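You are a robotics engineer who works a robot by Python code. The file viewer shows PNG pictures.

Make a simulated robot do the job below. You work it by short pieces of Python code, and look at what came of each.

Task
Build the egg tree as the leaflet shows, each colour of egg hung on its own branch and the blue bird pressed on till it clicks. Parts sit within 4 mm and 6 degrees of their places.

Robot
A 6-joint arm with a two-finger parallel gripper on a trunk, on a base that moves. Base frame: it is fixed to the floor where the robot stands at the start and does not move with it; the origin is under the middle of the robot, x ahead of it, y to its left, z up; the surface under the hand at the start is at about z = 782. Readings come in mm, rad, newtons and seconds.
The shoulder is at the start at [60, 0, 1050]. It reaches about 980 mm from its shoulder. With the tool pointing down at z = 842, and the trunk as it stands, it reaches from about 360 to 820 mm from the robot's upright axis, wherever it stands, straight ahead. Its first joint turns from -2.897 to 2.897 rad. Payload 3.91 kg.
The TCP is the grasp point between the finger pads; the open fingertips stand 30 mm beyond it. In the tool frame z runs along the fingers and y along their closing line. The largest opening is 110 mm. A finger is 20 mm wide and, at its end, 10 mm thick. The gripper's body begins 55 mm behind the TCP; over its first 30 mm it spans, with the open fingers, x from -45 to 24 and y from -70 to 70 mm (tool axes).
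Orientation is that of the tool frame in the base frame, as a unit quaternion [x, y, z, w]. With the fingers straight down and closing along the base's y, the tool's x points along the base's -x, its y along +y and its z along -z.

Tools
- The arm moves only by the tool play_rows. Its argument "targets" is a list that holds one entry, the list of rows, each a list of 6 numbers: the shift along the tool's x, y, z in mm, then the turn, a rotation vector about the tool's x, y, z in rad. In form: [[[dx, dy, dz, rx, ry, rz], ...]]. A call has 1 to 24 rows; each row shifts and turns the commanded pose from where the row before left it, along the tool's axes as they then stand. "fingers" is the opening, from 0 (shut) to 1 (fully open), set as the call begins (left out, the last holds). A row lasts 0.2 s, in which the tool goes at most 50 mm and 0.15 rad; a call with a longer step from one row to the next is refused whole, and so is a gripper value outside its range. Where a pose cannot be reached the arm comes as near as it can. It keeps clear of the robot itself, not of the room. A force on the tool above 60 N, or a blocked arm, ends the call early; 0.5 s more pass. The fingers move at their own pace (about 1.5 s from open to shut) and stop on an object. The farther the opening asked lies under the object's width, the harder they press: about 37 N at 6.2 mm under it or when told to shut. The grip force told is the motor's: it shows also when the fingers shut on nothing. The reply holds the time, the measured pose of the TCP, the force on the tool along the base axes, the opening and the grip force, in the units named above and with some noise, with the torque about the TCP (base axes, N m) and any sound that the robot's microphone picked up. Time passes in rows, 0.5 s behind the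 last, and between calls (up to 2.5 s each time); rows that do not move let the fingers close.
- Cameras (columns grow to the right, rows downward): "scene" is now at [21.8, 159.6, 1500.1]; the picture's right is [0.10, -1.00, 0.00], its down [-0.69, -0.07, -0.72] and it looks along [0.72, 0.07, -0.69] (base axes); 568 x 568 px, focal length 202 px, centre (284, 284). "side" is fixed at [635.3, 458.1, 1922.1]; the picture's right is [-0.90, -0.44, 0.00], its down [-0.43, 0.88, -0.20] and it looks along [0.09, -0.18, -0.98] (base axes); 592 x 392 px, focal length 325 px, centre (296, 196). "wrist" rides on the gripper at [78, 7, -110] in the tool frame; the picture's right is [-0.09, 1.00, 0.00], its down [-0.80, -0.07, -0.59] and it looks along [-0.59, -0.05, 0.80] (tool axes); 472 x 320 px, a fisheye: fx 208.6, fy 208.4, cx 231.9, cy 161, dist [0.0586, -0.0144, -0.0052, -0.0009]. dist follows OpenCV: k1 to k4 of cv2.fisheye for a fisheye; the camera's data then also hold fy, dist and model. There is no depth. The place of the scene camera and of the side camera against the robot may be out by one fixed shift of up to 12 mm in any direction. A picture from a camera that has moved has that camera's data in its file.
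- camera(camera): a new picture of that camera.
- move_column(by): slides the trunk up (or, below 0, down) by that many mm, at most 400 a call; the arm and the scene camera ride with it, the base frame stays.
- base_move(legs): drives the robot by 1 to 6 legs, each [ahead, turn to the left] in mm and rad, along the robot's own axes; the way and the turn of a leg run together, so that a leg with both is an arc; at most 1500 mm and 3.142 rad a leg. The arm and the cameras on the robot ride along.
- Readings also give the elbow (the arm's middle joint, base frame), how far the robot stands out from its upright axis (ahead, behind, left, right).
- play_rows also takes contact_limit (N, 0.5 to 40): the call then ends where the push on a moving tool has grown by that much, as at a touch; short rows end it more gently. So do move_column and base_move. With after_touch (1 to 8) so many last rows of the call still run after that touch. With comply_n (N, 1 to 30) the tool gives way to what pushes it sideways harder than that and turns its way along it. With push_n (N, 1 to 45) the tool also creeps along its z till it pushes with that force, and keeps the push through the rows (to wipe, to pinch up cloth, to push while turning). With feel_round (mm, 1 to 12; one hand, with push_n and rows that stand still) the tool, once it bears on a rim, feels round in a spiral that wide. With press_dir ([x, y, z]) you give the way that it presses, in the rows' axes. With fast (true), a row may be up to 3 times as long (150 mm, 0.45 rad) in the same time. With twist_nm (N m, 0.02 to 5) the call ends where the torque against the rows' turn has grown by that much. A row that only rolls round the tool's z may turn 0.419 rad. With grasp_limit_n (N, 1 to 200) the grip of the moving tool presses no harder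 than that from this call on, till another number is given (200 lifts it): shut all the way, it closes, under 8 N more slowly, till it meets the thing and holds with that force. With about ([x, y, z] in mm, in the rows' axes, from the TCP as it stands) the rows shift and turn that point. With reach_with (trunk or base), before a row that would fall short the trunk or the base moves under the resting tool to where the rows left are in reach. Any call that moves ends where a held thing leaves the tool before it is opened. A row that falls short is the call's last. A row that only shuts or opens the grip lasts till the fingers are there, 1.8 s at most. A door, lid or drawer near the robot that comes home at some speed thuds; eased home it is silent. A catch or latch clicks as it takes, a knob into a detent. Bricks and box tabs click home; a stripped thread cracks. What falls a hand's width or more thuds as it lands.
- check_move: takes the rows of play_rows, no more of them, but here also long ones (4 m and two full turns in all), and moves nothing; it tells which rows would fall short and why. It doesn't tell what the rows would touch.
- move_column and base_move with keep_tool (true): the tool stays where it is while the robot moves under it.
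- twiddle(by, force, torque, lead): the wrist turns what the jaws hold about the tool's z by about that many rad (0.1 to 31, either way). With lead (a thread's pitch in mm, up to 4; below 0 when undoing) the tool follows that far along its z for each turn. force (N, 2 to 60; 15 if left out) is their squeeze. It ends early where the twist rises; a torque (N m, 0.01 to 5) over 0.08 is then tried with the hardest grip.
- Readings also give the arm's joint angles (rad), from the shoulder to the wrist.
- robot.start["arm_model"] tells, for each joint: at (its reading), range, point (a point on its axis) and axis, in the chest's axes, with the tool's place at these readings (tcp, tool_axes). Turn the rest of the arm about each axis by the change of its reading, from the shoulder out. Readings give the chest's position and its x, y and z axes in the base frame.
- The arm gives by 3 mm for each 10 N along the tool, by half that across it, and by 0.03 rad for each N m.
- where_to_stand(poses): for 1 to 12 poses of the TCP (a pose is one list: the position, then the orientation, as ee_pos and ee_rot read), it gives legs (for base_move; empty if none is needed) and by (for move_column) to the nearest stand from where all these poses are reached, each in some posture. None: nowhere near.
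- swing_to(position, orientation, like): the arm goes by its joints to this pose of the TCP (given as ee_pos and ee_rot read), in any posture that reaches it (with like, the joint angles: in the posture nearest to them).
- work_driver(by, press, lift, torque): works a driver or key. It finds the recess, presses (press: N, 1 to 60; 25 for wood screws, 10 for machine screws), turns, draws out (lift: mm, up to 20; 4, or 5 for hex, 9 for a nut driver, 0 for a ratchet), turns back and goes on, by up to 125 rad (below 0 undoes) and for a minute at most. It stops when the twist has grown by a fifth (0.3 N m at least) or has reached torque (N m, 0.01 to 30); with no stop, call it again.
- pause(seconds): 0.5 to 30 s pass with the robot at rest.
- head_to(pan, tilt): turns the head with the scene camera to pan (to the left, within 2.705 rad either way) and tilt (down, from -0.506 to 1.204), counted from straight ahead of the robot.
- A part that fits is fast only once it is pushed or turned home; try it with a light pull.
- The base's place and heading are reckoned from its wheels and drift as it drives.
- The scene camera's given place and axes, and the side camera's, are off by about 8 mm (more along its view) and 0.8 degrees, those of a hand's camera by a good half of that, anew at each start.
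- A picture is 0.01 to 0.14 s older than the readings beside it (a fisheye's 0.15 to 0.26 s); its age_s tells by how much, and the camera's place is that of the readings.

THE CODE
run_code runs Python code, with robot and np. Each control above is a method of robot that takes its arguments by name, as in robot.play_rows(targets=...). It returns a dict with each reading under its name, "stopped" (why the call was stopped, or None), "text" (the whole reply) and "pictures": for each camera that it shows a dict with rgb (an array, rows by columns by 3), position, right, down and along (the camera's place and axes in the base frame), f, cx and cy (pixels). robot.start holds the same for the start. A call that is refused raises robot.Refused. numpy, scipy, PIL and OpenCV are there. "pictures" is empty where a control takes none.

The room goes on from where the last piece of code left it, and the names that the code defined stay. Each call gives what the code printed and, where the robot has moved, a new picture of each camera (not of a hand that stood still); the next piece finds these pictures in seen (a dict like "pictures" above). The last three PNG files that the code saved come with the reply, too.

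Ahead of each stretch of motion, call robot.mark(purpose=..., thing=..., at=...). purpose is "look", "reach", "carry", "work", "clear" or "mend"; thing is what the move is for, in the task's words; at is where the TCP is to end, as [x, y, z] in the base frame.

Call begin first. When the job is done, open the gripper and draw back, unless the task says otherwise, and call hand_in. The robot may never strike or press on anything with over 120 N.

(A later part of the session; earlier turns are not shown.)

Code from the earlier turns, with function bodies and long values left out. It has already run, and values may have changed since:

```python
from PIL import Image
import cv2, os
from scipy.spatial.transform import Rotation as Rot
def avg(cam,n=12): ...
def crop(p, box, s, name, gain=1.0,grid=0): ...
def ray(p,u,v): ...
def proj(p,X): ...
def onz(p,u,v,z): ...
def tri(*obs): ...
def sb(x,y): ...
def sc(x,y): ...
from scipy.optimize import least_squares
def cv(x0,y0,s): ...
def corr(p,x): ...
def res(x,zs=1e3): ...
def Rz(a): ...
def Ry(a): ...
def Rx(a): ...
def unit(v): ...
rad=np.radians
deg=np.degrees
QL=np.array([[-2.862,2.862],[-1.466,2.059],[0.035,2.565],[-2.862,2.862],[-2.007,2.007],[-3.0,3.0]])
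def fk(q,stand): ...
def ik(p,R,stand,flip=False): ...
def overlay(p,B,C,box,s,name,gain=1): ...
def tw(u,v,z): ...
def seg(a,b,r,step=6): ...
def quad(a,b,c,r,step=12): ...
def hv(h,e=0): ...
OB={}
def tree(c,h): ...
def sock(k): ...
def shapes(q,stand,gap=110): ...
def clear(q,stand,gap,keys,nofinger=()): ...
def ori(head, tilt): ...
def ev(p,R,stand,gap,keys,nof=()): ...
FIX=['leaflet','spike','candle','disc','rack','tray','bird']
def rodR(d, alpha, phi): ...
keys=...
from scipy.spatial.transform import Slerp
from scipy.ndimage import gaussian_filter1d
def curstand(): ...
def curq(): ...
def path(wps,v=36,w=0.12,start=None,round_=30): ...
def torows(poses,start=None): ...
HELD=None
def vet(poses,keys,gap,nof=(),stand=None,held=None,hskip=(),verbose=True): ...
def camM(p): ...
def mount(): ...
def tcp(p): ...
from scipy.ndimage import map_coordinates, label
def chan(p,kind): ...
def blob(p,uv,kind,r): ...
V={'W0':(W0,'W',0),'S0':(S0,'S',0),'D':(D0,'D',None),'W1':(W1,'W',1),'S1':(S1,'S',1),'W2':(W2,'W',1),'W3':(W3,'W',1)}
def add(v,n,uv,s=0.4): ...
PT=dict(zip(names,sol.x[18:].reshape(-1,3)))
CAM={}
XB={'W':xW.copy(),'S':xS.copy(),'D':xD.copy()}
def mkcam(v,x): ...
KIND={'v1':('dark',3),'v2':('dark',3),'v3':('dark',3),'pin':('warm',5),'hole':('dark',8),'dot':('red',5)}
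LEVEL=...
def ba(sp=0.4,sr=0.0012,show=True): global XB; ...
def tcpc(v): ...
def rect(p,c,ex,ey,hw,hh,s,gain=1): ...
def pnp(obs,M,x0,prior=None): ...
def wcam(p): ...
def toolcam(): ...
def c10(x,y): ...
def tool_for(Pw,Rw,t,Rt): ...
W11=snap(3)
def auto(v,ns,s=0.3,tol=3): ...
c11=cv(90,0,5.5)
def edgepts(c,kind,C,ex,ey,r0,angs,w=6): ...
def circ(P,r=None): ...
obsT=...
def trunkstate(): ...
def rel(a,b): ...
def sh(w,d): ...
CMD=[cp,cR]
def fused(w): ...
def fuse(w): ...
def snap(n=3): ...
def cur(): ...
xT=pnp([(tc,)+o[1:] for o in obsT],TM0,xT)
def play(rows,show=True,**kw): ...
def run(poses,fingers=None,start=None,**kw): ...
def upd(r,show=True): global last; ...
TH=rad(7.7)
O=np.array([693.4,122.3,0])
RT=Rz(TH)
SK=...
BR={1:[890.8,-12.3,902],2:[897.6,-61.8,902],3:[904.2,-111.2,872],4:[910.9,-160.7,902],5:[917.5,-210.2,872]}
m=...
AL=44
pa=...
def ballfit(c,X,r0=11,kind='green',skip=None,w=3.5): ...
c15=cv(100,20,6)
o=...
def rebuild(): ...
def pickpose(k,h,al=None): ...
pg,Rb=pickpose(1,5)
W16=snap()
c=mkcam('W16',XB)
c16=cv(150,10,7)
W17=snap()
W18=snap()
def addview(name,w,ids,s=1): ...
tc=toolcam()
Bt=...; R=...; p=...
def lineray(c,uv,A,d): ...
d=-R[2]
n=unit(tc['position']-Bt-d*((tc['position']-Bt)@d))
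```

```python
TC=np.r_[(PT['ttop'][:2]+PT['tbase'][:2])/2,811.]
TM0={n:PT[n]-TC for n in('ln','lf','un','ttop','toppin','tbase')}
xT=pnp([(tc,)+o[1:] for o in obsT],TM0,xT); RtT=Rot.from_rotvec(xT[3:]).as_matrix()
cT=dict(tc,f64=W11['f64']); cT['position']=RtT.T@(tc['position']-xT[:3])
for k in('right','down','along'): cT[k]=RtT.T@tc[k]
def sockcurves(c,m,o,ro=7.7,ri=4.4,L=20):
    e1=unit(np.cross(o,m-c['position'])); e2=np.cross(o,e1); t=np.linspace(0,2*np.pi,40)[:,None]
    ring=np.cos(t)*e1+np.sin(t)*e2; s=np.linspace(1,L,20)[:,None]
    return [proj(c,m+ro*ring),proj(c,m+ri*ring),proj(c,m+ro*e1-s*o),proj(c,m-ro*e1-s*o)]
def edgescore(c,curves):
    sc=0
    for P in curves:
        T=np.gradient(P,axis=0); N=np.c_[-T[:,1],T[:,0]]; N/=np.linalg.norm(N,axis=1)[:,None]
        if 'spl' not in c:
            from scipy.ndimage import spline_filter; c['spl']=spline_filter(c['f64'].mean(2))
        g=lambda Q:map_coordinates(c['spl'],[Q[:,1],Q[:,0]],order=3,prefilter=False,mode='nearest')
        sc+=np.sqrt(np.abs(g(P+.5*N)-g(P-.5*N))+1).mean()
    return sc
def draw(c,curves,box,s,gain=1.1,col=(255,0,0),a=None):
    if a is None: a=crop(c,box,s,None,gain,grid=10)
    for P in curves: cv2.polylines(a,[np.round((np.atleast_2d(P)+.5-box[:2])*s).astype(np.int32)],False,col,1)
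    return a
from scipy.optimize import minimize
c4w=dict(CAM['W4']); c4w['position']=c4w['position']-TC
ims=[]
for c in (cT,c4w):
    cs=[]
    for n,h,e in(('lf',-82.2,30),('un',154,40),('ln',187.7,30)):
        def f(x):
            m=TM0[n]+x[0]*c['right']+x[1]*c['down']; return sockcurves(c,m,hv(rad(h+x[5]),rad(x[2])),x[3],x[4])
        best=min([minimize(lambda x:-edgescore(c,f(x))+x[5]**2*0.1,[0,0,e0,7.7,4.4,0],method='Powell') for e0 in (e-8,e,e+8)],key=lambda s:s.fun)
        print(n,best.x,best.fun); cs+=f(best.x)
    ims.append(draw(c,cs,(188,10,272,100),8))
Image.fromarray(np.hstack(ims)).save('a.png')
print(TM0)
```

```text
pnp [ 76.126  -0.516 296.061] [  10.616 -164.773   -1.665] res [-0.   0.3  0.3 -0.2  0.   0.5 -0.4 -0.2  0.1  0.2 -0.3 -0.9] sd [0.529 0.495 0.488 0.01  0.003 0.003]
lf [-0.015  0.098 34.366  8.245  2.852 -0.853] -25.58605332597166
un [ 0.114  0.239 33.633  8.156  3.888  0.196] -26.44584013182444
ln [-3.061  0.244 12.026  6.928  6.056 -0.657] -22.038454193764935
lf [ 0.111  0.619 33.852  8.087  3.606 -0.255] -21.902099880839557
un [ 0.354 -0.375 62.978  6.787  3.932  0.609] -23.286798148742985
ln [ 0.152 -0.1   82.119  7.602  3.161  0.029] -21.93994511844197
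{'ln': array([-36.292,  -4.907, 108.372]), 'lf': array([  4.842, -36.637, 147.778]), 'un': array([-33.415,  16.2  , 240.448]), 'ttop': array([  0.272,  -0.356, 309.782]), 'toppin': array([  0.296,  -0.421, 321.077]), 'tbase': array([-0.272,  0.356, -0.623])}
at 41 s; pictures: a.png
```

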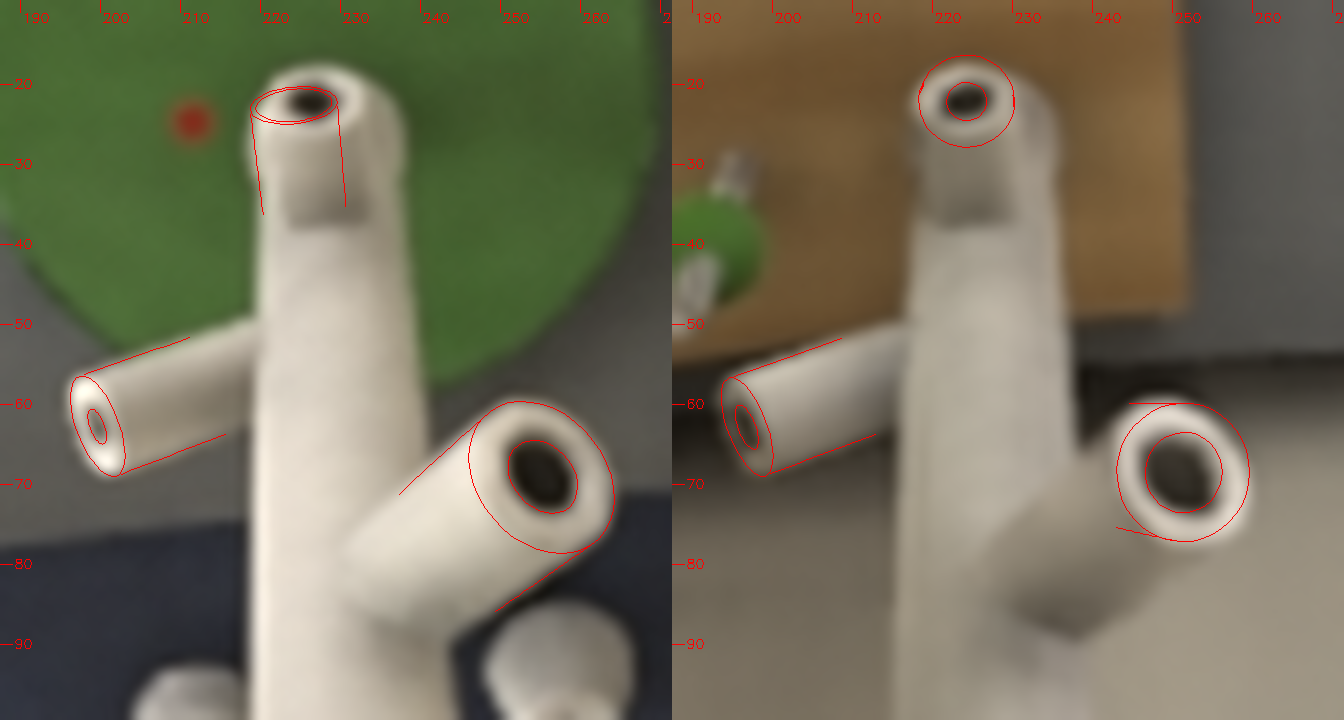

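```python
SK={'front':(180,34,959,96),'left':(90,34,919.5,96),'right':(-90,34,939,96),'ul':(56.3,34,1051.5,66),'ur':(-56.3,34,1071,66)}
O=np.array([693.6,122.0,0]); rebuild()
def setrod(Bt,d,Lb):
    global ROD,HELD
    ROD=dict(B=np.array(Bt),d=unit(d),E=np.array(Bt)+Lb*unit(d),L=Lb)
    HELD=np.vstack([seg(ROD['B'],ROD['E'],4,10),[list(ROD['B'])+[11]]])
def rodpose(m,o,phi,standoff):
    d=ROD['d']; al=deg(np.arctan2(d[0],d[2])); R=rodR(-o,al,phi); d0=np.array([np.sin(rad(al)),0,np.cos(rad(al))])
    R=R@Rot.from_rotvec(np.cross(d,d0)).as_matrix()
    return m+o*standoff-R@ROD['E'],R
o_,r_=ray(tc,231.13,106.0); B1=o_+r_*np.linalg.norm(Bt-o_)
setrod(B1,[np.sin(rad(43.5)),0.0115,np.cos(rad(43.5))],85); print(ROD,proj(tc,ROD['E']+3*n))
def score(poses,keys,gap,held,need,nof=(),stand=None,ends=2):
    stand=stand or curstand(); q=curq(); pen=0; tot=0; N=len(poses)
    for i,(p,R) in enumerate(poses):
        c=[x for x in (ik(p,R,stand),ik(p,R,stand,True)) if x is not None]
        if not c: pen+=300; continue
        q2=min(c,key=lambda x:np.abs(x-q).sum()); dq=np.abs(q2-q); q=q2; tot+=np.linalg.norm(dq)
        pen+=300*max(0,dq.max()-0.3)+500*max(0,0.12-min((q-QL[:,0]).min(),(QL[:,1]-q).min()))
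        cl=clear(q,stand,gap,keys,nof)[0]
        if held is not None:
            H=p+held[:,:3]@R.T
            for k in keys: cl=min(cl,(cdist(H,OB[k][:,:3])-held[:,3:4]-OB[k][None,:,3]).min())
            cl=min(cl,(243-(H-O)@RT[:,0]-held[:,3]).min())
        pen+=max(0,need-cl)**2/10
    return pen+4*tot
from scipy.spatial.distance import cdist
def plan(pre,mids,post,keys,gap,held=None,need=35,iters=250,v=32,w=0.13,nof=(),seed=0,start=None):
    start=start or (CMD[0].copy(),CMD[1].copy())
    OB['_all']=np.vstack([OB[k] for k in keys]); rng=np.random.default_rng(seed)
    def mk(x): return pre+[(np.array(p)+x[i,:3],Rot.from_rotvec(x[i,3:]/250).as_matrix()@R) for i,(p,R) in enumerate(mids)]+post
    def f(x):
        W_=mk(x); pa=path(W_,v=v,w=w,start=start,round_=40); Ps=[start]+W_
        L=sum(np.linalg.norm(np.array(b[0])-a[0])/32+Rot.from_matrix(a[1].T@b[1]).magnitude()/0.2 for a,b in zip(Ps,Ps[1:]))
        return score(pa,['_all'],gap,held,need,nof)+2*L
    x=np.zeros((len(mids),6)); fx=f(x)
    for it in range(iters):
        y=x+rng.normal(size=x.shape)*rng.choice([8,20,45])*(rng.random(x.shape)<0.35); fy=f(y)
        if fy<fx: x,fx=y,fy
    print('plan score',round(fx,1))
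    return path(mk(x),v=v,w=w,start=start,round_=40)
def mix(Ra,Rb,t): return Slerp([0,1],Rot.from_matrix([Ra,Rb]))(t).as_matrix()
m,o,l=sock('left')
for ph in (25,30,35,40,45):
    print(ph,[ev(*rodpose(m,o,ph,s),curstand(),20,FIX+['trunk']) for s in (-28,0,25)])
PHI=36; tgt=rodpose(m,o,PHI,18); p,R=CMD
keys=FIX+['trunk','b2','b3','b4','b5']
import time; t0=time.time()
pa=plan([],[([800,-10,1180],mix(R,tgt[1],.3)),([700,220,1200],mix(R,tgt[1],.8))],[(tgt[0]+[0,5,45],tgt[1]),tgt],keys,8,HELD)
print(time.time()-t0); vet(pa,keys,8,held=HELD);
```

```text
Traceback (most recent call last):
  File "code43", line 13, in <module>
    setrod(B1,[np.sin(rad(43.5)),0.0115,np.cos(rad(43.5))],85); print(ROD,proj(tc,ROD['E']+3*n))
                                                                                  ~~~~~~~~^~~~
numpy._core._exceptions._UFuncNoLoopError: ufunc 'add' did not contain a loop with signature matching types (dtype('float64'), dtype('<U6')) -> None
at 41 s; pictures: none, as the robot has not moved
```

```python
from scipy.spatial.distance import cdist
import time
def nearside(): d=ROD['d']; v=toolcam()['position']-ROD['B']; return unit(v-d*(v@d))
print(ROD,proj(tc,ROD['E']+3*nearside()))
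def score(poses,keys,gap,held,need,nof=(),stand=None,ends=2):
    stand=stand or curstand(); q=curq(); pen=0; tot=0; N=len(poses)
    for i,(p,R) in enumerate(poses):
        c=[x for x in (ik(p,R,stand),ik(p,R,stand,True)) if x is not None]
        if not c: pen+=300; continue
        q2=min(c,key=lambda x:np.abs(x-q).sum()); dq=np.abs(q2-q); q=q2; tot+=np.linalg.norm(dq)
        pen+=300*max(0,dq.max()-0.3)+500*max(0,0.12-min((q-QL[:,0]).min(),(QL[:,1]-q).min()))
        cl=clear(q,stand,gap,keys,nof)[0]
        if held is not None:
            H=p+held[:,:3]@R.T
            for k in keys: cl=min(cl,(cdist(H,OB[k][:,:3])-held[:,3:4]-OB[k][None,:,3]).min())
            cl=min(cl,(243-(H-O)@RT[:,0]-held[:,3]).min())
        pen+=max(0,need-cl)**2/10
    return pen+4*tot
def plan(pre,mids,post,keys,gap,held=None,need=35,iters=200,v=32,w=0.13,nof=(),seed=0,start=None):
    start=start or (CMD[0].copy(),CMD[1].copy())
    OB['_all']=np.vstack([OB[k] for k in keys]); rng=np.random.default_rng(seed)
    def mk(x): return pre+[(np.array(p)+x[i,:3],Rot.from_rotvec(x[i,3:]/250).as_matrix()@R) for i,(p,R) in enumerate(mids)]+post
    def f(x):
        W_=mk(x); pa=path(W_,v=v,w=w,start=start,round_=40); Ps=[start]+W_
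        L=sum(np.linalg.norm(np.array(b[0])-a[0])/32+Rot.from_matrix(a[1].T@b[1]).magnitude()/0.2 for a,b in zip(Ps,Ps[1:]))
        return score(pa,['_all'],gap,held,need,nof)+2*L
    x=np.zeros((len(mids),6)); fx=f(x); t0=time.time()
    for it in range(iters):
        y=x+rng.normal(size=x.shape)*rng.choice([8,20,45])*(rng.random(x.shape)<0.35); fy=f(y)
        if fy<fx: x,fx=y,fy
        if time.time()-t0>25: break
    print('plan score',round(fx,1),it)
    return path(mk(x),v=v,w=w,start=start,round_=40)
def mix(Ra,Rb,t): return Slerp([0,1],Rot.from_matrix([Ra,Rb]))(t).as_matrix()
m,o,l=sock('left')
for ph in (25,30,35,40,45):
    print(ph,[ev(*rodpose(m,o,ph,s),curstand(),20,FIX+['trunk']) for s in (-28,0,25)])
PHI=36; tgt=rodpose(m,o,PHI,18); p,R=CMD
keys=FIX+['trunk','b2','b3','b4','b5']
pa=plan([],[([800,-10,1180],mix(R,tgt[1],.3)),([700,220,1200],mix(R,tgt[1],.8))],[(tgt[0]+[0,5,45],tgt[1]),tgt],keys,8,HELD)
vet(pa,keys,8,held=HELD);
```

```text
{'B': array([21.191, -0.005, 38.009]), 'd': array([0.688, 0.011, 0.725]), 'E': array([79.697,  0.972, 99.662]), 'L': 85} [226.563  22.49 ]
25 [(41.3, 'trunk/cam', 1.47), (36.0, 'leaflet/rail', 1.53), (27.5, 'leaflet/rail', 1.58)]
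30 [(50.4, 'trunk/cam', 1.55), (38.2, 'leaflet/rail', 1.61), (30.3, 'leaflet/rail', 1.66)]
35 [(55.9, 'trunk/cam', 1.63), (40.3, 'leaflet/rail', 1.69), (32.9, 'leaflet/rail', 1.74)]
40 [(56.2, 'trunk/rail', 1.71), (42.4, 'leaflet/rail', 1.77), (35.4, 'leaflet/rail', 1.83)]
45 [(53.7, 'trunk/rail', 1.79), (44.3, 'leaflet/rail', 1.86), (37.7, 'leaflet/rail', 1.91)]
plan score 190.2 199
0 [879. -14. 966.] [ 0.08  0.73  1.53  0.98  0.28 -1.22] 0.16 1.04 (46.8, 'b2/fr') (17.2, 'rack')
1 [879. -10. 998.] [ 0.09  0.7   1.47  0.77  0.42 -1.09] 0.2 1.09 (47.5, 'wall/fr') (41.5, 'b2')
2 [ 878.   -6. 1029.] [ 0.1   0.68  1.4   0.66  0.56 -1.04] 0.14 1.17 (47.5, 'wall/fr') (51.9, 'b2')
3 [ 878.   -2. 1061.] [ 0.1   0.67  1.31  0.58  0.71 -1.02] 0.15 1.26 (46.4, 'wall/rail') (61.4, 'b2')
4 [ 874.    8. 1085.] [ 0.1   0.67  1.23  0.54  0.84 -1.03] 0.14 1.16 (40.5, 'wall/rail') (82.4, 'b2')
5 [ 865.   27. 1099.] [ 0.07  0.67  1.18  0.5   0.95 -1.05] 0.11 1.05 (38.1, 'wall/rail') (106.3, 'b2')
6 [ 852.   54. 1102.] [ 0.04  0.67  1.16  0.47  1.04 -1.08] 0.08 0.97 (39.2, 'wall/rail') (122.4, 'trunk')
7 [ 838.   83. 1104.] [-0.01  0.67  1.14  0.44  1.11 -1.11] 0.08 0.89 (41.7, 'wall/rail') (101.2, 'trunk')
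8 [ 824.  112. 1106.] [-0.05  0.68  1.11  0.41  1.19 -1.14] 0.08 0.81 (45.1, 'wall/rail') (85.5, 'trunk')
9 [ 810.  141. 1108.] [-0.1   0.69  1.07  0.39  1.27 -1.17] 0.08 0.73 (37.0, 'trunk/rail') (76.3, 'trunk')
10 [ 796.  169. 1110.] [-0.15  0.71  1.03  0.36  1.36 -1.19] 0.08 0.65 (40.6, 'trunk/rail') (61.2, 'trunk')
11 [ 782.  198. 1112.] [-0.2   0.74  0.98  0.34  1.45 -1.22] 0.09 0.56 (54.2, 'trunk/rail') (51.0, 'trunk')
12 [ 768.  227. 1114.] [-0.25  0.77  0.91  0.31  1.54 -1.25] 0.09 0.47 (67.5, 'wall/rail') (49.8, 'trunk')
13 [ 754.  256. 1116.] [-0.3   0.81  0.83  0.29  1.63 -1.27] 0.1 0.37 (74.1, 'trunk/cam') (57.9, 'trunk')
14 [ 741.  279. 1115.] [-0.35  0.85  0.75  0.27  1.73 -1.3 ] 0.09 0.28 (76.9, 'wall/w5') (67.6, 'trunk')
15 [ 728.  290. 1108.] [-0.39  0.88  0.71  0.22  1.8  -1.35] 0.07 0.2 (75.7, 'wall/w5') (71.2, 'trunk')
16 [ 716.  290. 1096.] [-0.42  0.89  0.73  0.14  1.84 -1.42] 0.07 0.17 (76.1, 'leaflet/fl') (68.2, 'trunk')
17 [ 704.  286. 1082.] [-0.45  0.89  0.78  0.06  1.85 -1.49] 0.08 0.15 (67.4, 'leaflet/fl') (60.5, 'trunk')
18 [ 692.  283. 1068.] [-0.48  0.89  0.84 -0.03  1.86 -1.55] 0.08 0.15 (64.2, 'leaflet/fl') (49.3, 'trunk')
19 [ 684.  279. 1049.] [-0.5   0.89  0.9  -0.09  1.83 -1.59] 0.07 0.18 (64.2, 'leaflet/fl') (41.4, 'trunk')
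20 [ 679.  275. 1024.] [-0.51  0.89  0.97 -0.12  1.78 -1.61] 0.06 0.23 (43.6, 'leaflet/rail') (21.6, 'trunk')
21 [ 679.  274. 1008.] [-0.51  0.9   0.99 -0.12  1.75 -1.61] 0.04 0.26 (33.9, 'leaflet/rail') (9.0, 'trunk')
at 41 s; pictures: none, as the robot has not moved
```

```python
robot.mark(purpose='carry',thing='long branch for the left socket',at=[float(v) for v in rodpose(m,o,PHI,-26)[0]])
r=run(pa,start=CMD)
W19=snap(); print(tcp(W19)[0]-CMD[0],Rot.from_matrix(tcp(W19)[1]@CMD[1].T).as_rotvec()*1e3)
c=wcam(W19)
Image.fromarray(np.hstack([draw(c,sockcurves(c,m,o,8.1,4.3),(195,0,260,60),10,1.2),crop(W19,(195,0,260,60),10,None,1.2)])).save('a.png')
S19=avg('scene',3); crop(S19,(240,225,345,335),9,'b.png',grid=10)
```

```text
t 45.9 pos [678.9, 273.8, 1009.3] F [0.6, -0.7, -0.6] T [-0.02, -0.02, -0.02] gap 6.5 31.1 q [-0.515, 0.897, 0.0, 0.998, -0.124, 1.742, -1.606] chest [82.0, 0.6, 1049.4] stopped None {}
[0.431 0.744 0.136] [-0.824 -3.347  1.063]
at 46 s; pictures: scene, wrist, side, a.png, b.png
```

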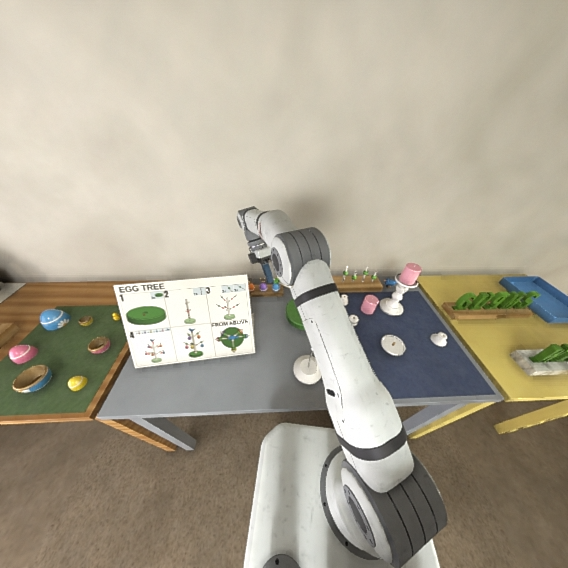

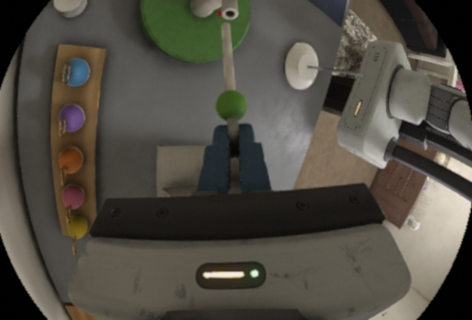

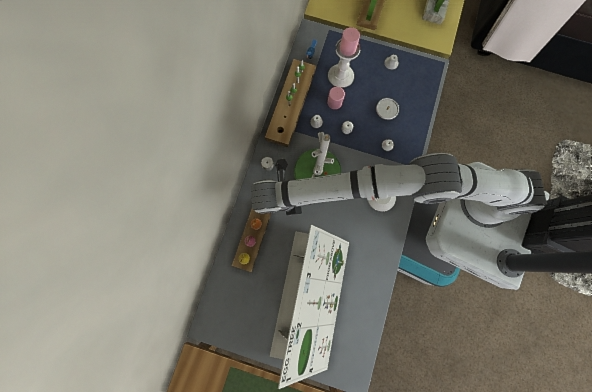

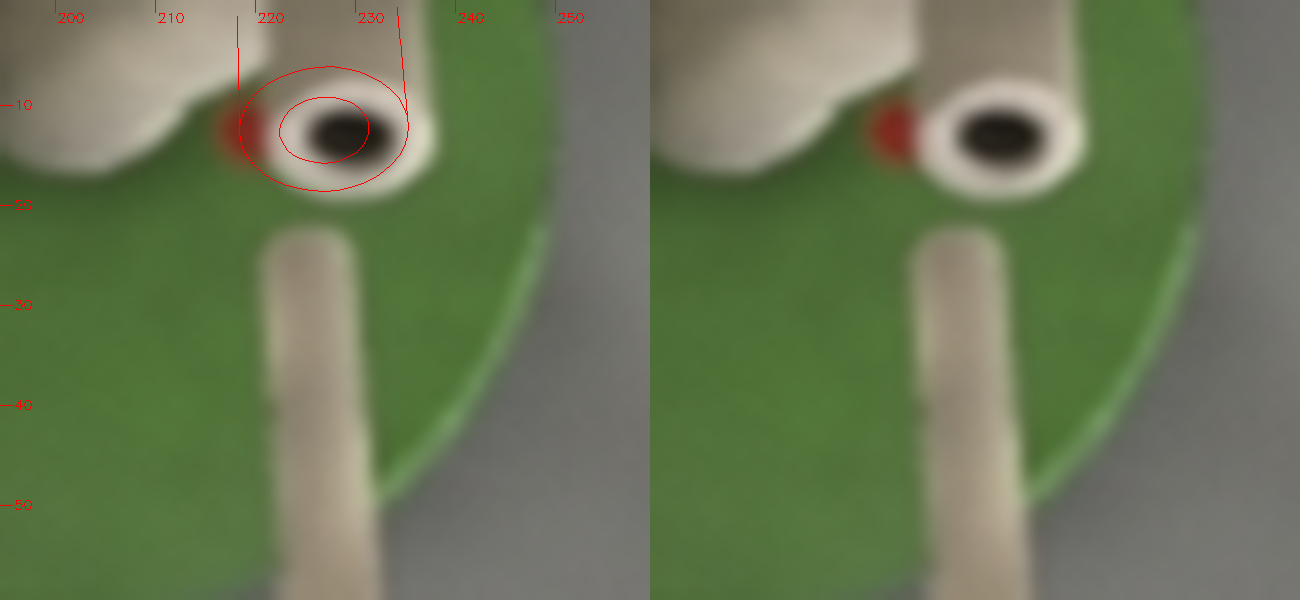

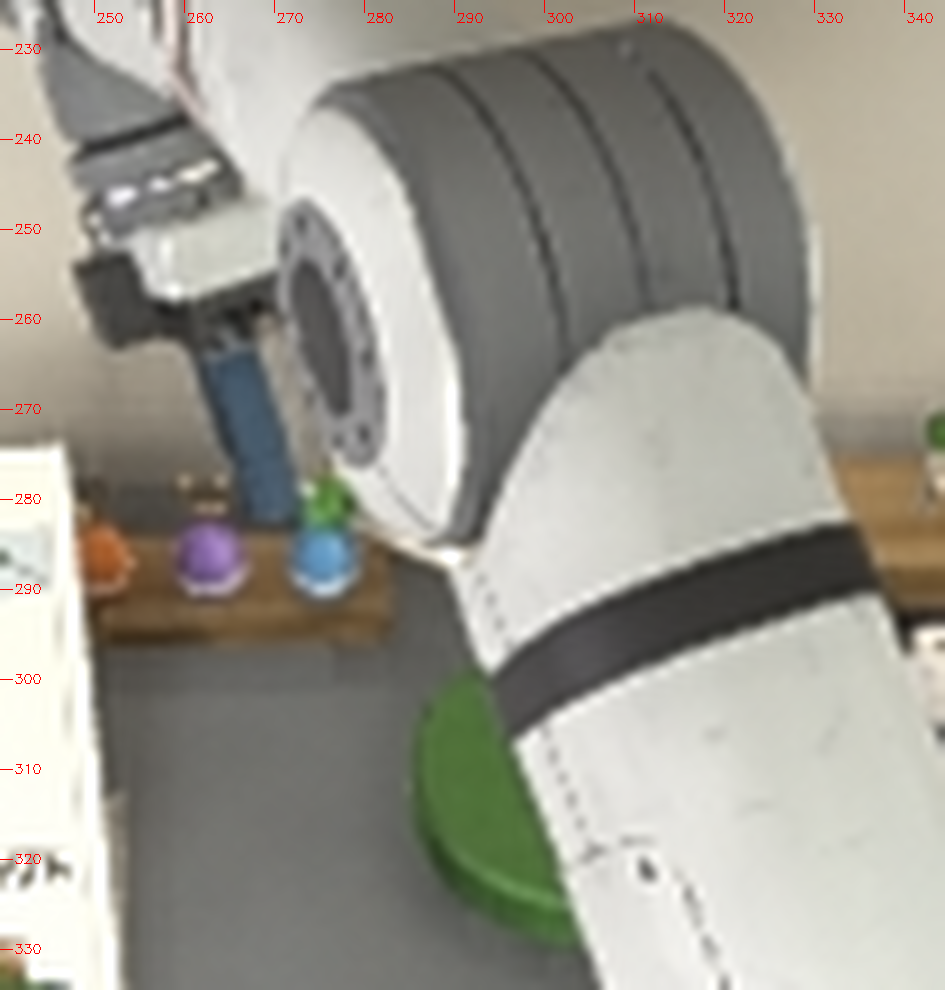

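```python
V['W19']=(W19,'W',1); auto('W19',['gob'],tol=4)
c=mkcam('W19',XB); print({k:proj(c,PT[k]).round(1) for k in('dot','spb','spt','eb','ep','eo','ek','ey')})
crop(W19,(30,0,130,260),5,'a.png',1.3,grid=10); crop(W19,(270,30,360,100),8,'b.png',1.2,grid=10)
def rodfit(w,srange=(20,78),show=True):
    tc=toolcam(); out=[]; ys=np.linspace(-7.5,7.5,151)
    for s in np.linspace(*srange,16):
        uv=proj(tc,ROD['B']+s*ROD['d']+ys[:,None]*[0,1,0])
        v=np.stack([map_coordinates(w['f64'][...,k],[uv[:,1],uv[:,0]],order=3,mode='nearest') for k in range(3)],1)
        g=np.linalg.norm(gaussian_filter1d(v,5,axis=0,order=1),axis=1)
        i=15+g[15:55].argmax(); j=96+g[96:136].argmax(); out.append((s,(ys[i]+ys[j])/2,ys[j]-ys[i],min(g[i],g[j])))
    out=np.array(out)
    if show: print(out.T.round(2))
    return out
rodfit(W19); print(ballfit(dict(toolcam(),f64=W19['f64']),ROD['B'],skip=ROD['d']),proj(toolcam(),ROD['B']))
def sockfit(c,m,o,ro=8.1,ri=4.2):
    m=np.array(m,float); uv=blob(c,proj(c,m),'dark',6.5*220/np.linalg.norm(m-c['position'])); o_,r_=ray(c,*uv); m=o_+r_*np.linalg.norm(m-o_)
    e1=unit(np.cross(o,r_)); e2=np.cross(r_,e1)
    f=lambda x:sockcurves(c,m+x[0]*e1+x[1]*e2,o,x[2],x[3],8)
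    s=minimize(lambda x:-edgescore(c,f(x)),[0,0,ro,ri],method='Nelder-Mead',options=dict(initial_simplex=np.array([0,0,ro,ri])+np.vstack([np.zeros(4),.3*np.eye(4)])))
    uv2=proj(c,m+s.x[0]*e1+s.x[1]*e2); print('sock blob',np.array(uv),'edge',uv2,'radii',s.x[2:])
    return (np.array(uv)+uv2)/2,f(s.x)
uvs,cs=sockfit(c,m+2.5*c['right'],o)
Image.fromarray(draw(c,cs,(205,0,250,35),20,1.2)).save('c.png')
```

```text
W19 gob [65.3 -4. ] [5.14 0.  ] REJECT
{'dot': array([217.7,  12. ]), 'spb': array([306.3,  65.9]), 'spt': array([360.3,  72.8]), 'eb': array([71.7, 72.6]), 'ep': array([ 67.8, 119.1]), 'eo': array([ 67.8, 161.5]), 'ek': array([ 70.5, 198.3]), 'ey': array([ 74.9, 228.7])}
[[20.   23.87 27.73 31.6  35.47 39.33 43.2  47.07 50.93 54.8  58.67 62.53
  66.4  70.27 74.13 78.  ]
 [ 0.7   0.7  -0.7  -0.7  -0.7  -0.75 -0.85 -0.55 -0.9  -1.   -1.   -1.05
  -1.1  -1.25 -1.2  -1.2 ]
 [ 6.6   5.8   8.6   8.8   8.6   8.1   8.3   7.9   8.4   8.2   8.4   8.5
   8.2   8.5   8.4   8.6 ]
 [ 1.34  1.07  1.61  2.15  2.59  2.23  2.54  2.23  2.51  3.27  3.02  2.53
   2.56  3.74  4.77  4.06]]
(array([231.167, 105.221]), np.float64(11.688431240134555), np.float64(0.14348445995207973)) [231.13 106.  ]
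sock blob [229.66   13.332] edge [229.655  13.741] radii [7.98  3.992]
at 46 s; pictures: a.png, b.png, c.png
```

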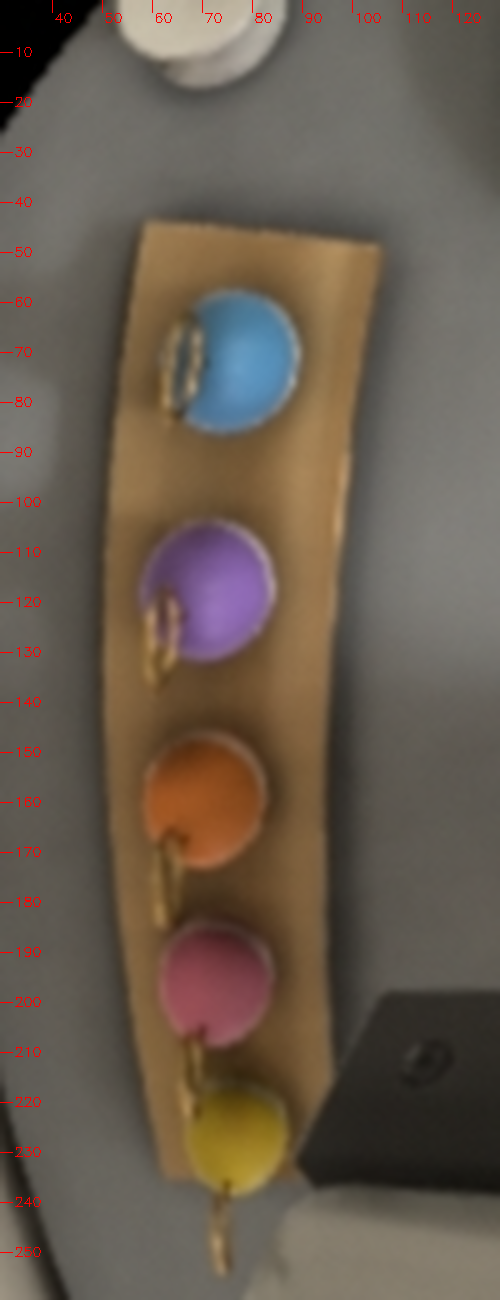

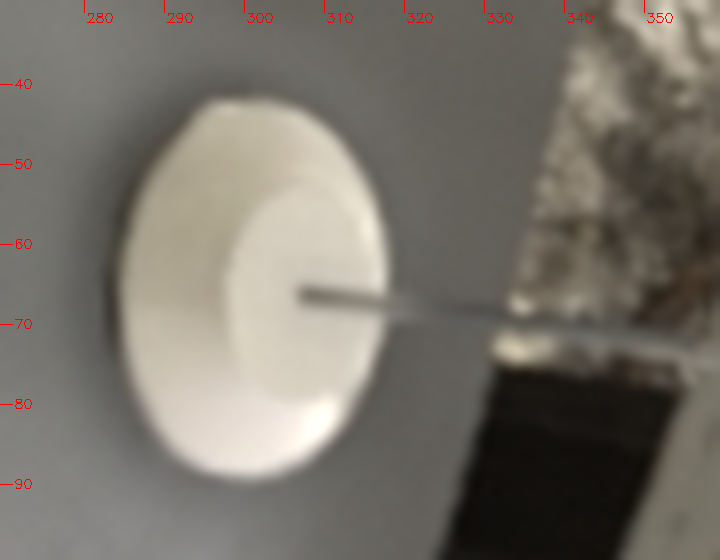

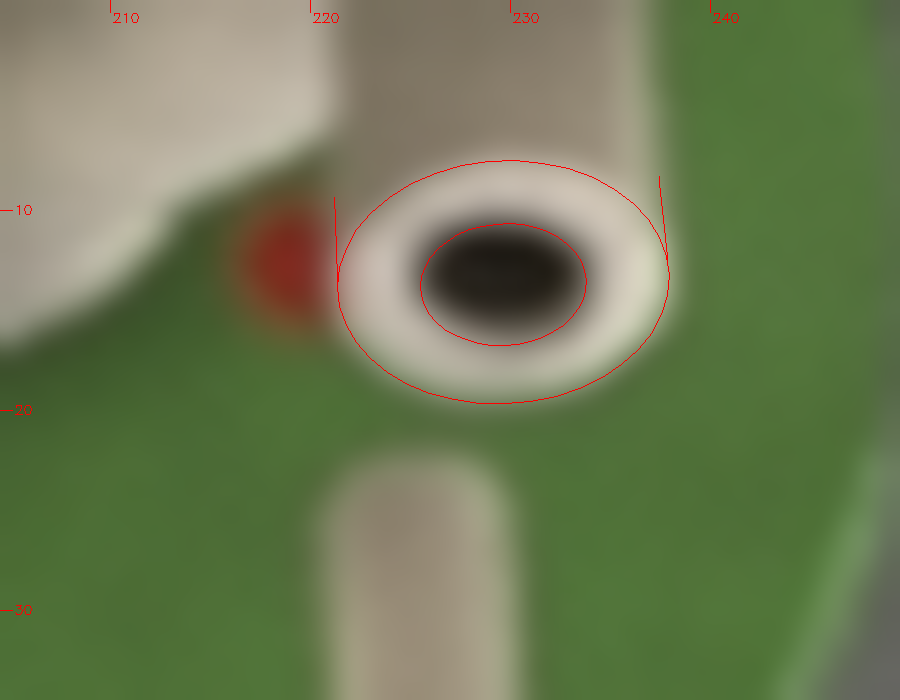

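```python
add('W19','dot',(219.4,12.6),0.4); add('W19','spb',(306.9,66.1),0.5)
for k,uv in {'eb':(75.6,71.6),'ep':(71,117.5),'eo':(70.3,159.5),'ek':(72.5,196.2),'ey':(76.8,227)}.items(): add('W19',k,uv,1.2)
ba(0.6,0.001,show=['hole','dot','eb','ep','eo','ek','ey','ln','ttop','tbase'])
print(XB['W19'])
c=CAM['W19']; print('disc',circ(edgepts(c,'gb',PT['hole']-[0,0,1],[1,0,0],[0,1,0],82,rad(np.arange(110,190,5))),82.4))
D19=avg('side',6); cD=corr(D19,XB['D'])
print('top pin pred',proj(cD,[693.6,122,1130]))
O=np.r_[PT['hole'][:2]+0.9*hv(TH)[:2],0]; print(O)
cs=[]
for k in SK: m_,o_,_=sock(k); cs+=sockcurves(cD,m_,o_,8.1,4.3)
cs+=sockcurves(cD,O+[0,0,1121],np.array([0,0,1.]),9.7,3.5,100)
Image.fromarray(np.hstack([draw(cD,cs,(302,125,342,180),16,1.4),crop(cD,(302,125,342,180),16,None,1.4)])).save('a.png')
def sockest(c,uv,m0,sg=(1.3,1.3,0.8)):
    s=least_squares(lambda X:np.r_[(proj(c,X)-uv)/0.1,(X-m0)/sg],m0); return s.x
m0,o,l=sock('left'); mL=sockest(c,uvs,m0); print(m0,mL,mL-m0)
cs=sockcurves(c,O+[0,0,PT['hole'][2]],np.array([0,0,-1.]),16.5,16.5,5)
Image.fromarray(draw(c,cs,(180,0,250,35),14,1.2)).save('b.png')
```

```text
cost 73.5 n 309 W [-2.08  -0.752  0.588] [ 3.139  5.929 -2.973] sd [0.237 0.522 0.37 ] [1.293 1.179 1.08 ] {'st0': array([ 2.393,  0.089, -0.001])}
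hole [692.2 121.3 812.6] sd [0.7 0.7 0.9] {'W0': 0.1, 'S0': 0.2, 'D': 0.3, 'W1': 0.2, 'W2': 0.1, 'S1': 0.0}
dot [663.4 117.6 812.6] sd [0.4 0.4 0.8] {'W0': 0.1, 'S0': 0.4, 'D': 0.2, 'W1': 0.2, 'W2': 0.0, 'S1': 0.2, 'W11': 0.0, 'W12': 0.2, 'W19': 0.4}
eb [820.3 266.1 813.7] sd [1.2 1.1 1.4] {'W0': 0.4, 'S0': 0.2, 'D': 0.3, 'W19': 1.0}
ep [811.3 326.7 813.7] sd [1.1 1.2 1.3] {'W0': 0.3, 'S0': 0.3, 'D': 0.3, 'W2': 0.3, 'W19': 0.9}
eo [802.3 387.2 813.7] sd [1.2 1.4 1.4] {'W0': 0.3, 'D': 0.3, 'W2': 0.2, 'W19': 0.8}
ek [793.6 448.5 813.7] sd [1.2 1.6 1.4] {'W0': 0.4, 'D': 0.2, 'W2': 0.2, 'W19': 0.8}
ey [784.5 509.5 813.8] sd [1.3 1.7 1.4] {'W0': 0.6, 'D': 0.1, 'W2': 0.4, 'W19': 0.6}
ln [847.2  36.4 919.3] sd [0.6 0.4 1.3] {'W2': 0.2, 'W3': 0.1, 'S1': 0.2, 'D': 0.3, 'W4': 0.2}
ttop [ 883.7   41.3 1121. ] sd [1.  0.4 1.1] {'W3': 0.2, 'D': 0.3, 'W4': 0.1}
tbase [883.3  41.6 810.3] sd [0.6 0.4 0.8] {'W3': 0.3, 'W2': 0.7, 'W4': 0.2, 'W11': 0.5, 'W15': 0.7, 'W16': 0.2, 'W17': 0.3, 'W18': 0.2}
[-0.662  0.211 -0.672  0.    -0.001 -0.   ]
disc (array([-1.082,  1.655, 80.   ]), np.float64(1.0441108767537846))
top pin pred [326.437 136.186]
[693.076 121.429   0.   ]
[688.119 158.096 919.5  ] [686.873 158.253 919.647] [-1.246  0.157  0.147]
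at 46 s; pictures: a.png, b.png
```

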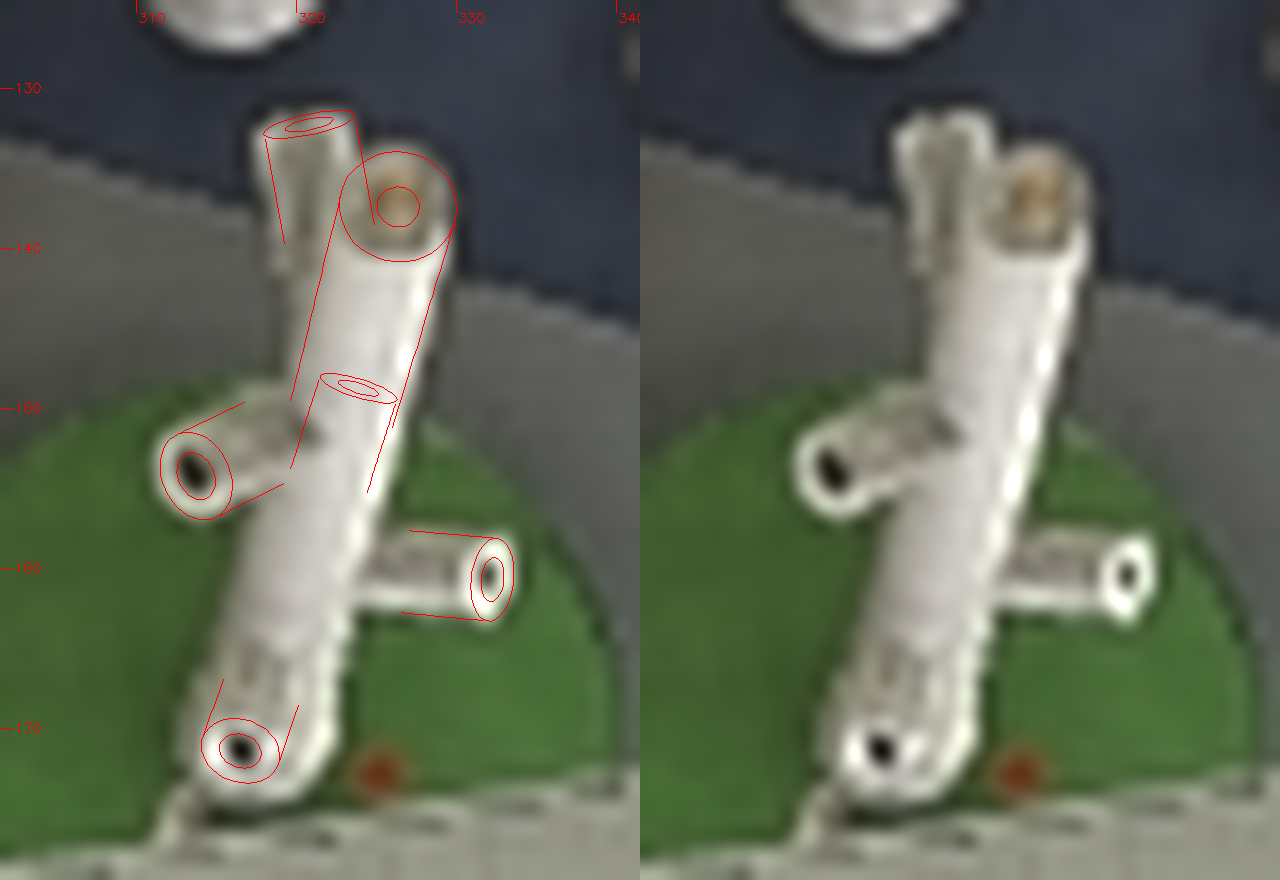

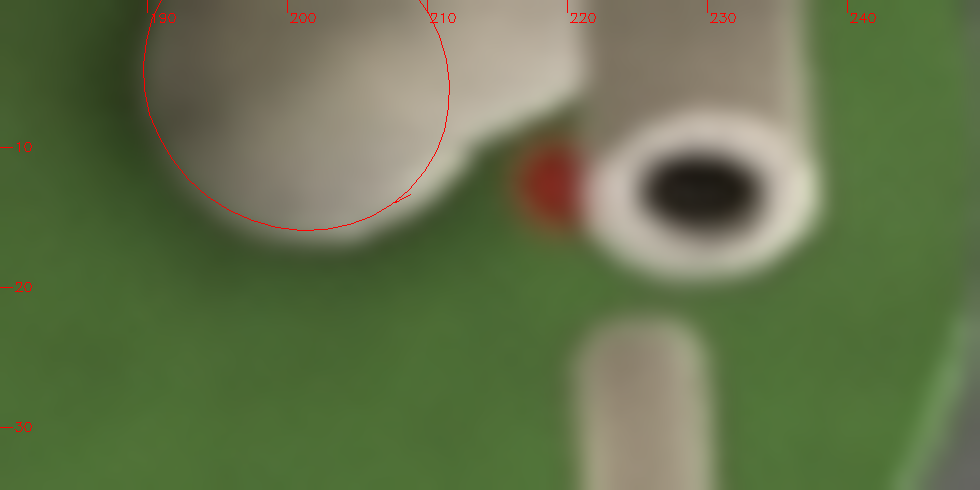

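```python
def measure_rod(w,Bt,ang,Lb,fitlen=True):
    tc=toolcam(); d=np.array([np.sin(rad(ang)),0,np.cos(rad(ang))])
    uv,rr,sd=ballfit(dict(tc,f64=w['f64']),Bt,skip=d); s,e=lineray(tc,uv,np.array(Bt),d); B=Bt+s*d+e; setrod(B,d,Lb)
    o=rodfit(w,(Lb*0.3,Lb-6),False); ok=(np.abs(o[:,2]-8.35)<0.5); A=np.r_[o[ok,0],0,0]; Y=np.r_[o[ok,1],0,0]; Wt=np.r_[np.minimum(o[ok,3],3),1,1]
    k=np.polyfit(A,Y,1,w=Wt); setrod(B+[0,k[1],0],d+[0,k[0],0],Lb)
    ss=np.linspace(Lb-5,Lb+5,101); P=proj(tc,ROD['B']+3*nearside()+ss[:,None]*ROD['d'])
    v=np.stack([map_coordinates(w['f64'][...,j],[P[:,1],P[:,0]],order=3,mode='nearest') for j in range(3)],1)
    g=np.linalg.norm(gaussian_filter1d(v,5,axis=0,order=1),axis=1); L2=ss[10+g[10:-10].argmax()]
    print('slid',round(s,2),'ball r',round(rr,2),round(sd,2),'n ok',ok.sum(),'y fit',k,'len',round(L2,2))
    if fitlen: setrod(ROD['B'],ROD['d'],L2)
    print(ROD)
p,R=tcpc('W17'); Bt1=R.T@(PT['b1']-p); measure_rod(W19,Bt1,43.5,85)
def relsock(v,m,o):
    p,R=tcpc(v); e=R.T@(m-p)-ROD['E']; d=ROD['d']; n=unit(np.cross([0,1,0],d))
    print('socket rel. rod end: along %.2f, y %.2f, n %.2f'%(e@d,(e-d*(e@d))[1],e@n),'axis err deg',deg(np.cross(d,-R.T@o)).round(2)); return e,R.T@(-o)
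def approach(v,m,o,standoff,rot=True,vv=4):
    e,dn=relsock(v,m,o); dR=Rot.from_rotvec(np.cross(ROD['d'],dn)*rot).as_matrix(); dp=ROD['E']+e-standoff*dn-dR@ROD['E']
    I=(np.zeros(3),np.eye(3)); return torows(path([(dp,dR)],v=vv,start=I),I)
rows=approach('W19',mL,o,3.5,vv=6)
r=play(rows,contact_limit=3)
W20=snap(); V['W20']=(W20,'W',1); c=wcam(W20); uvs,cs=sockfit(c,mL,o)
Image.fromarray(np.hstack([draw(c,cs,(205,0,250,45),14,1.2),crop(W20,(205,0,250,45),14,None,1.2)])).save('a.png')
```

```text
slid 0.89 ball r 11.69 0.15 n ok 14 y fit [-0.005 -0.171] len 85.1
{'B': array([21.802, -0.14 , 38.278]), 'd': array([ 0.688, -0.005,  0.725]), 'E': array([ 80.38 ,  -0.595, 100.007]), 'L': np.float64(85.1)}
socket rel. rod end: along 18.16, y 5.09, n -2.30 axis err deg [-0.78 -0.16  0.74]
t 47.2 pos [677.8, 261.9, 999.7] F [-0.3, 0.0, 0.3] T [0.01, -0.02, -0.02] gap 6.5 31.3 q [-0.497, 0.887, 0.0, 1.044, -0.126, 1.719, -1.6] chest [82.0, 0.6, 1049.3] stopped None {}
sock blob [225.706  21.425] edge [226.067  22.653] radii [8.363 4.575]
at 47 s; pictures: scene, wrist, side, a.png
```

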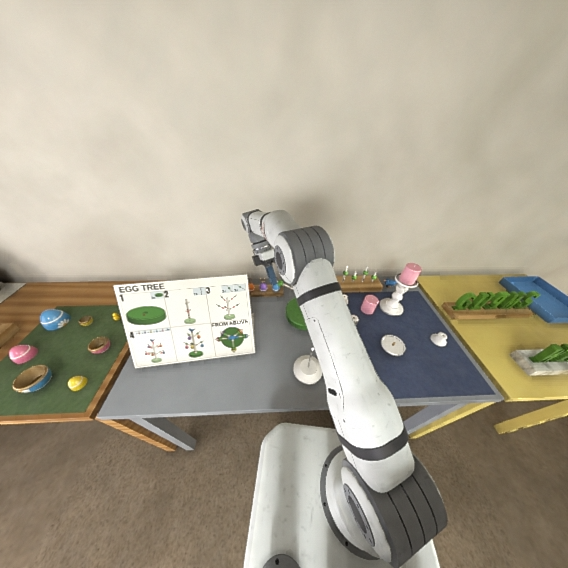

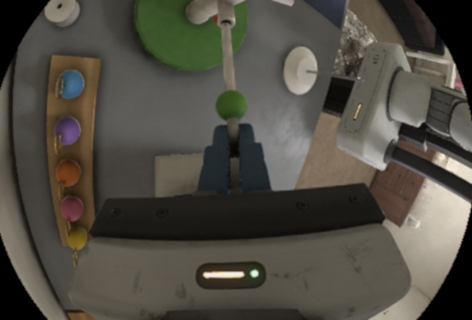

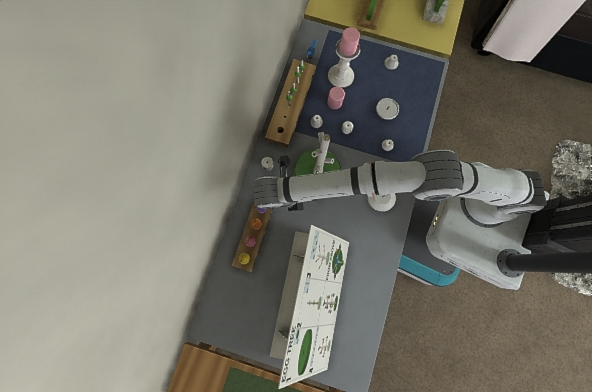

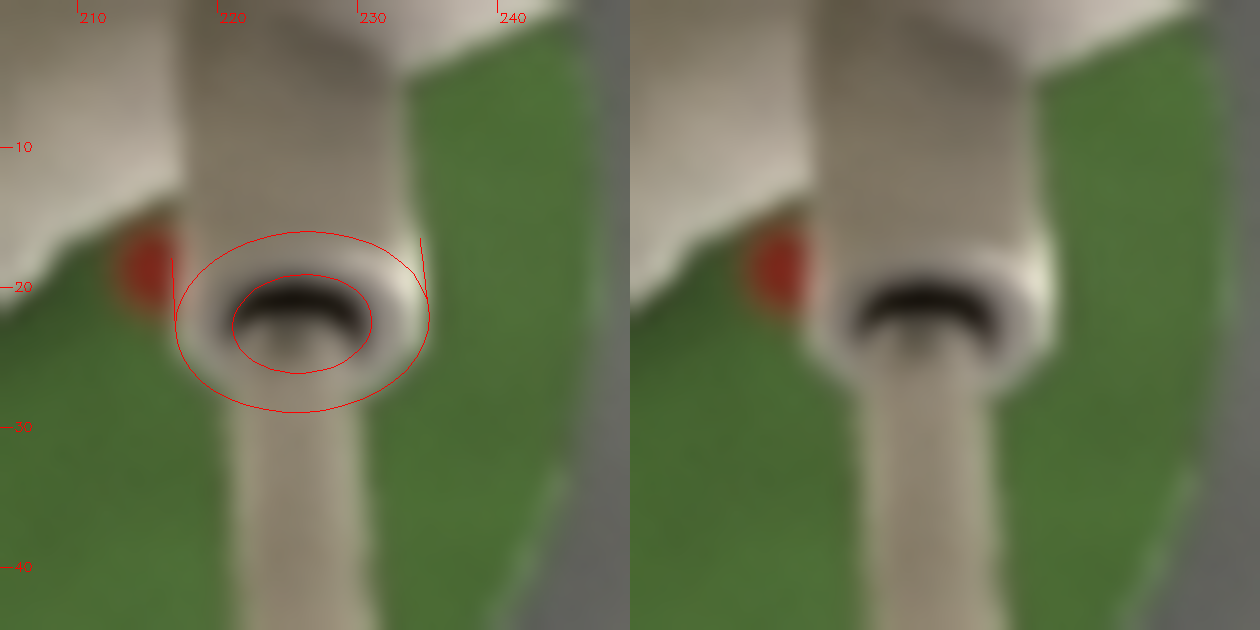

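```python
def seat(v,m,uv):
    """camera pose for view v shifted so that point m is seen at uv"""
    c=mkcam(v,XB); o_,r_=ray(c,*uv); X=o_+r_*((m-o_)@r_); c['position']=c['position']+(m-X); CAM[v]=c; print('shift',m-X)
XB['W20']=XB['W19']*0.5
seat('W20',mL,(225.95,22.7))
e,dn=relsock('W20',mL,o)
lat=e-ROD['d']*(e@ROD['d'])
def insrows(lat,dn,steps): return [[float(x) for x in np.r_[(lat if i==0 else 0)+dn*s,0,0,0]] for i,s in enumerate(steps)]
p0,R0=cur()
r=play(insrows(lat,dn,[1,1.5,1.5,1.5,1.5,2,2]),contact_limit=2)
W21=snap(); p,R=tcp(W21); print('moved',(R0.T@(p-p0))@dn)
Image.fromarray(crop(W21,(195,0,260,125),8,None,1.2,grid=10)).save('a.png')
print(ballfit(dict(toolcam(),f64=W21['f64']),ROD['B'],skip=ROD['d']))
```

```text
shift [ 2.016  0.526 -0.993]
socket rel. rod end: along 2.53, y 0.88, n -0.10 axis err deg [ 0.14  0.25 -0.13]
t 49.1 pos [680.0, 252.7, 994.6] F [0.3, 0.3, -0.8] T [0.01, 0.01, -0.01] gap 6.5 31.8 q [-0.485, 0.883, 0.0, 1.068, -0.131, 1.696, -1.611] chest [82.2, 0.6, 1049.3] stopped None {}
moved 10.361006828701838
(array([231.11 , 105.219]), np.float64(11.640006297366783), np.float64(0.13977942301146004))
at 49 s; pictures: scene, wrist, side, a.png
```

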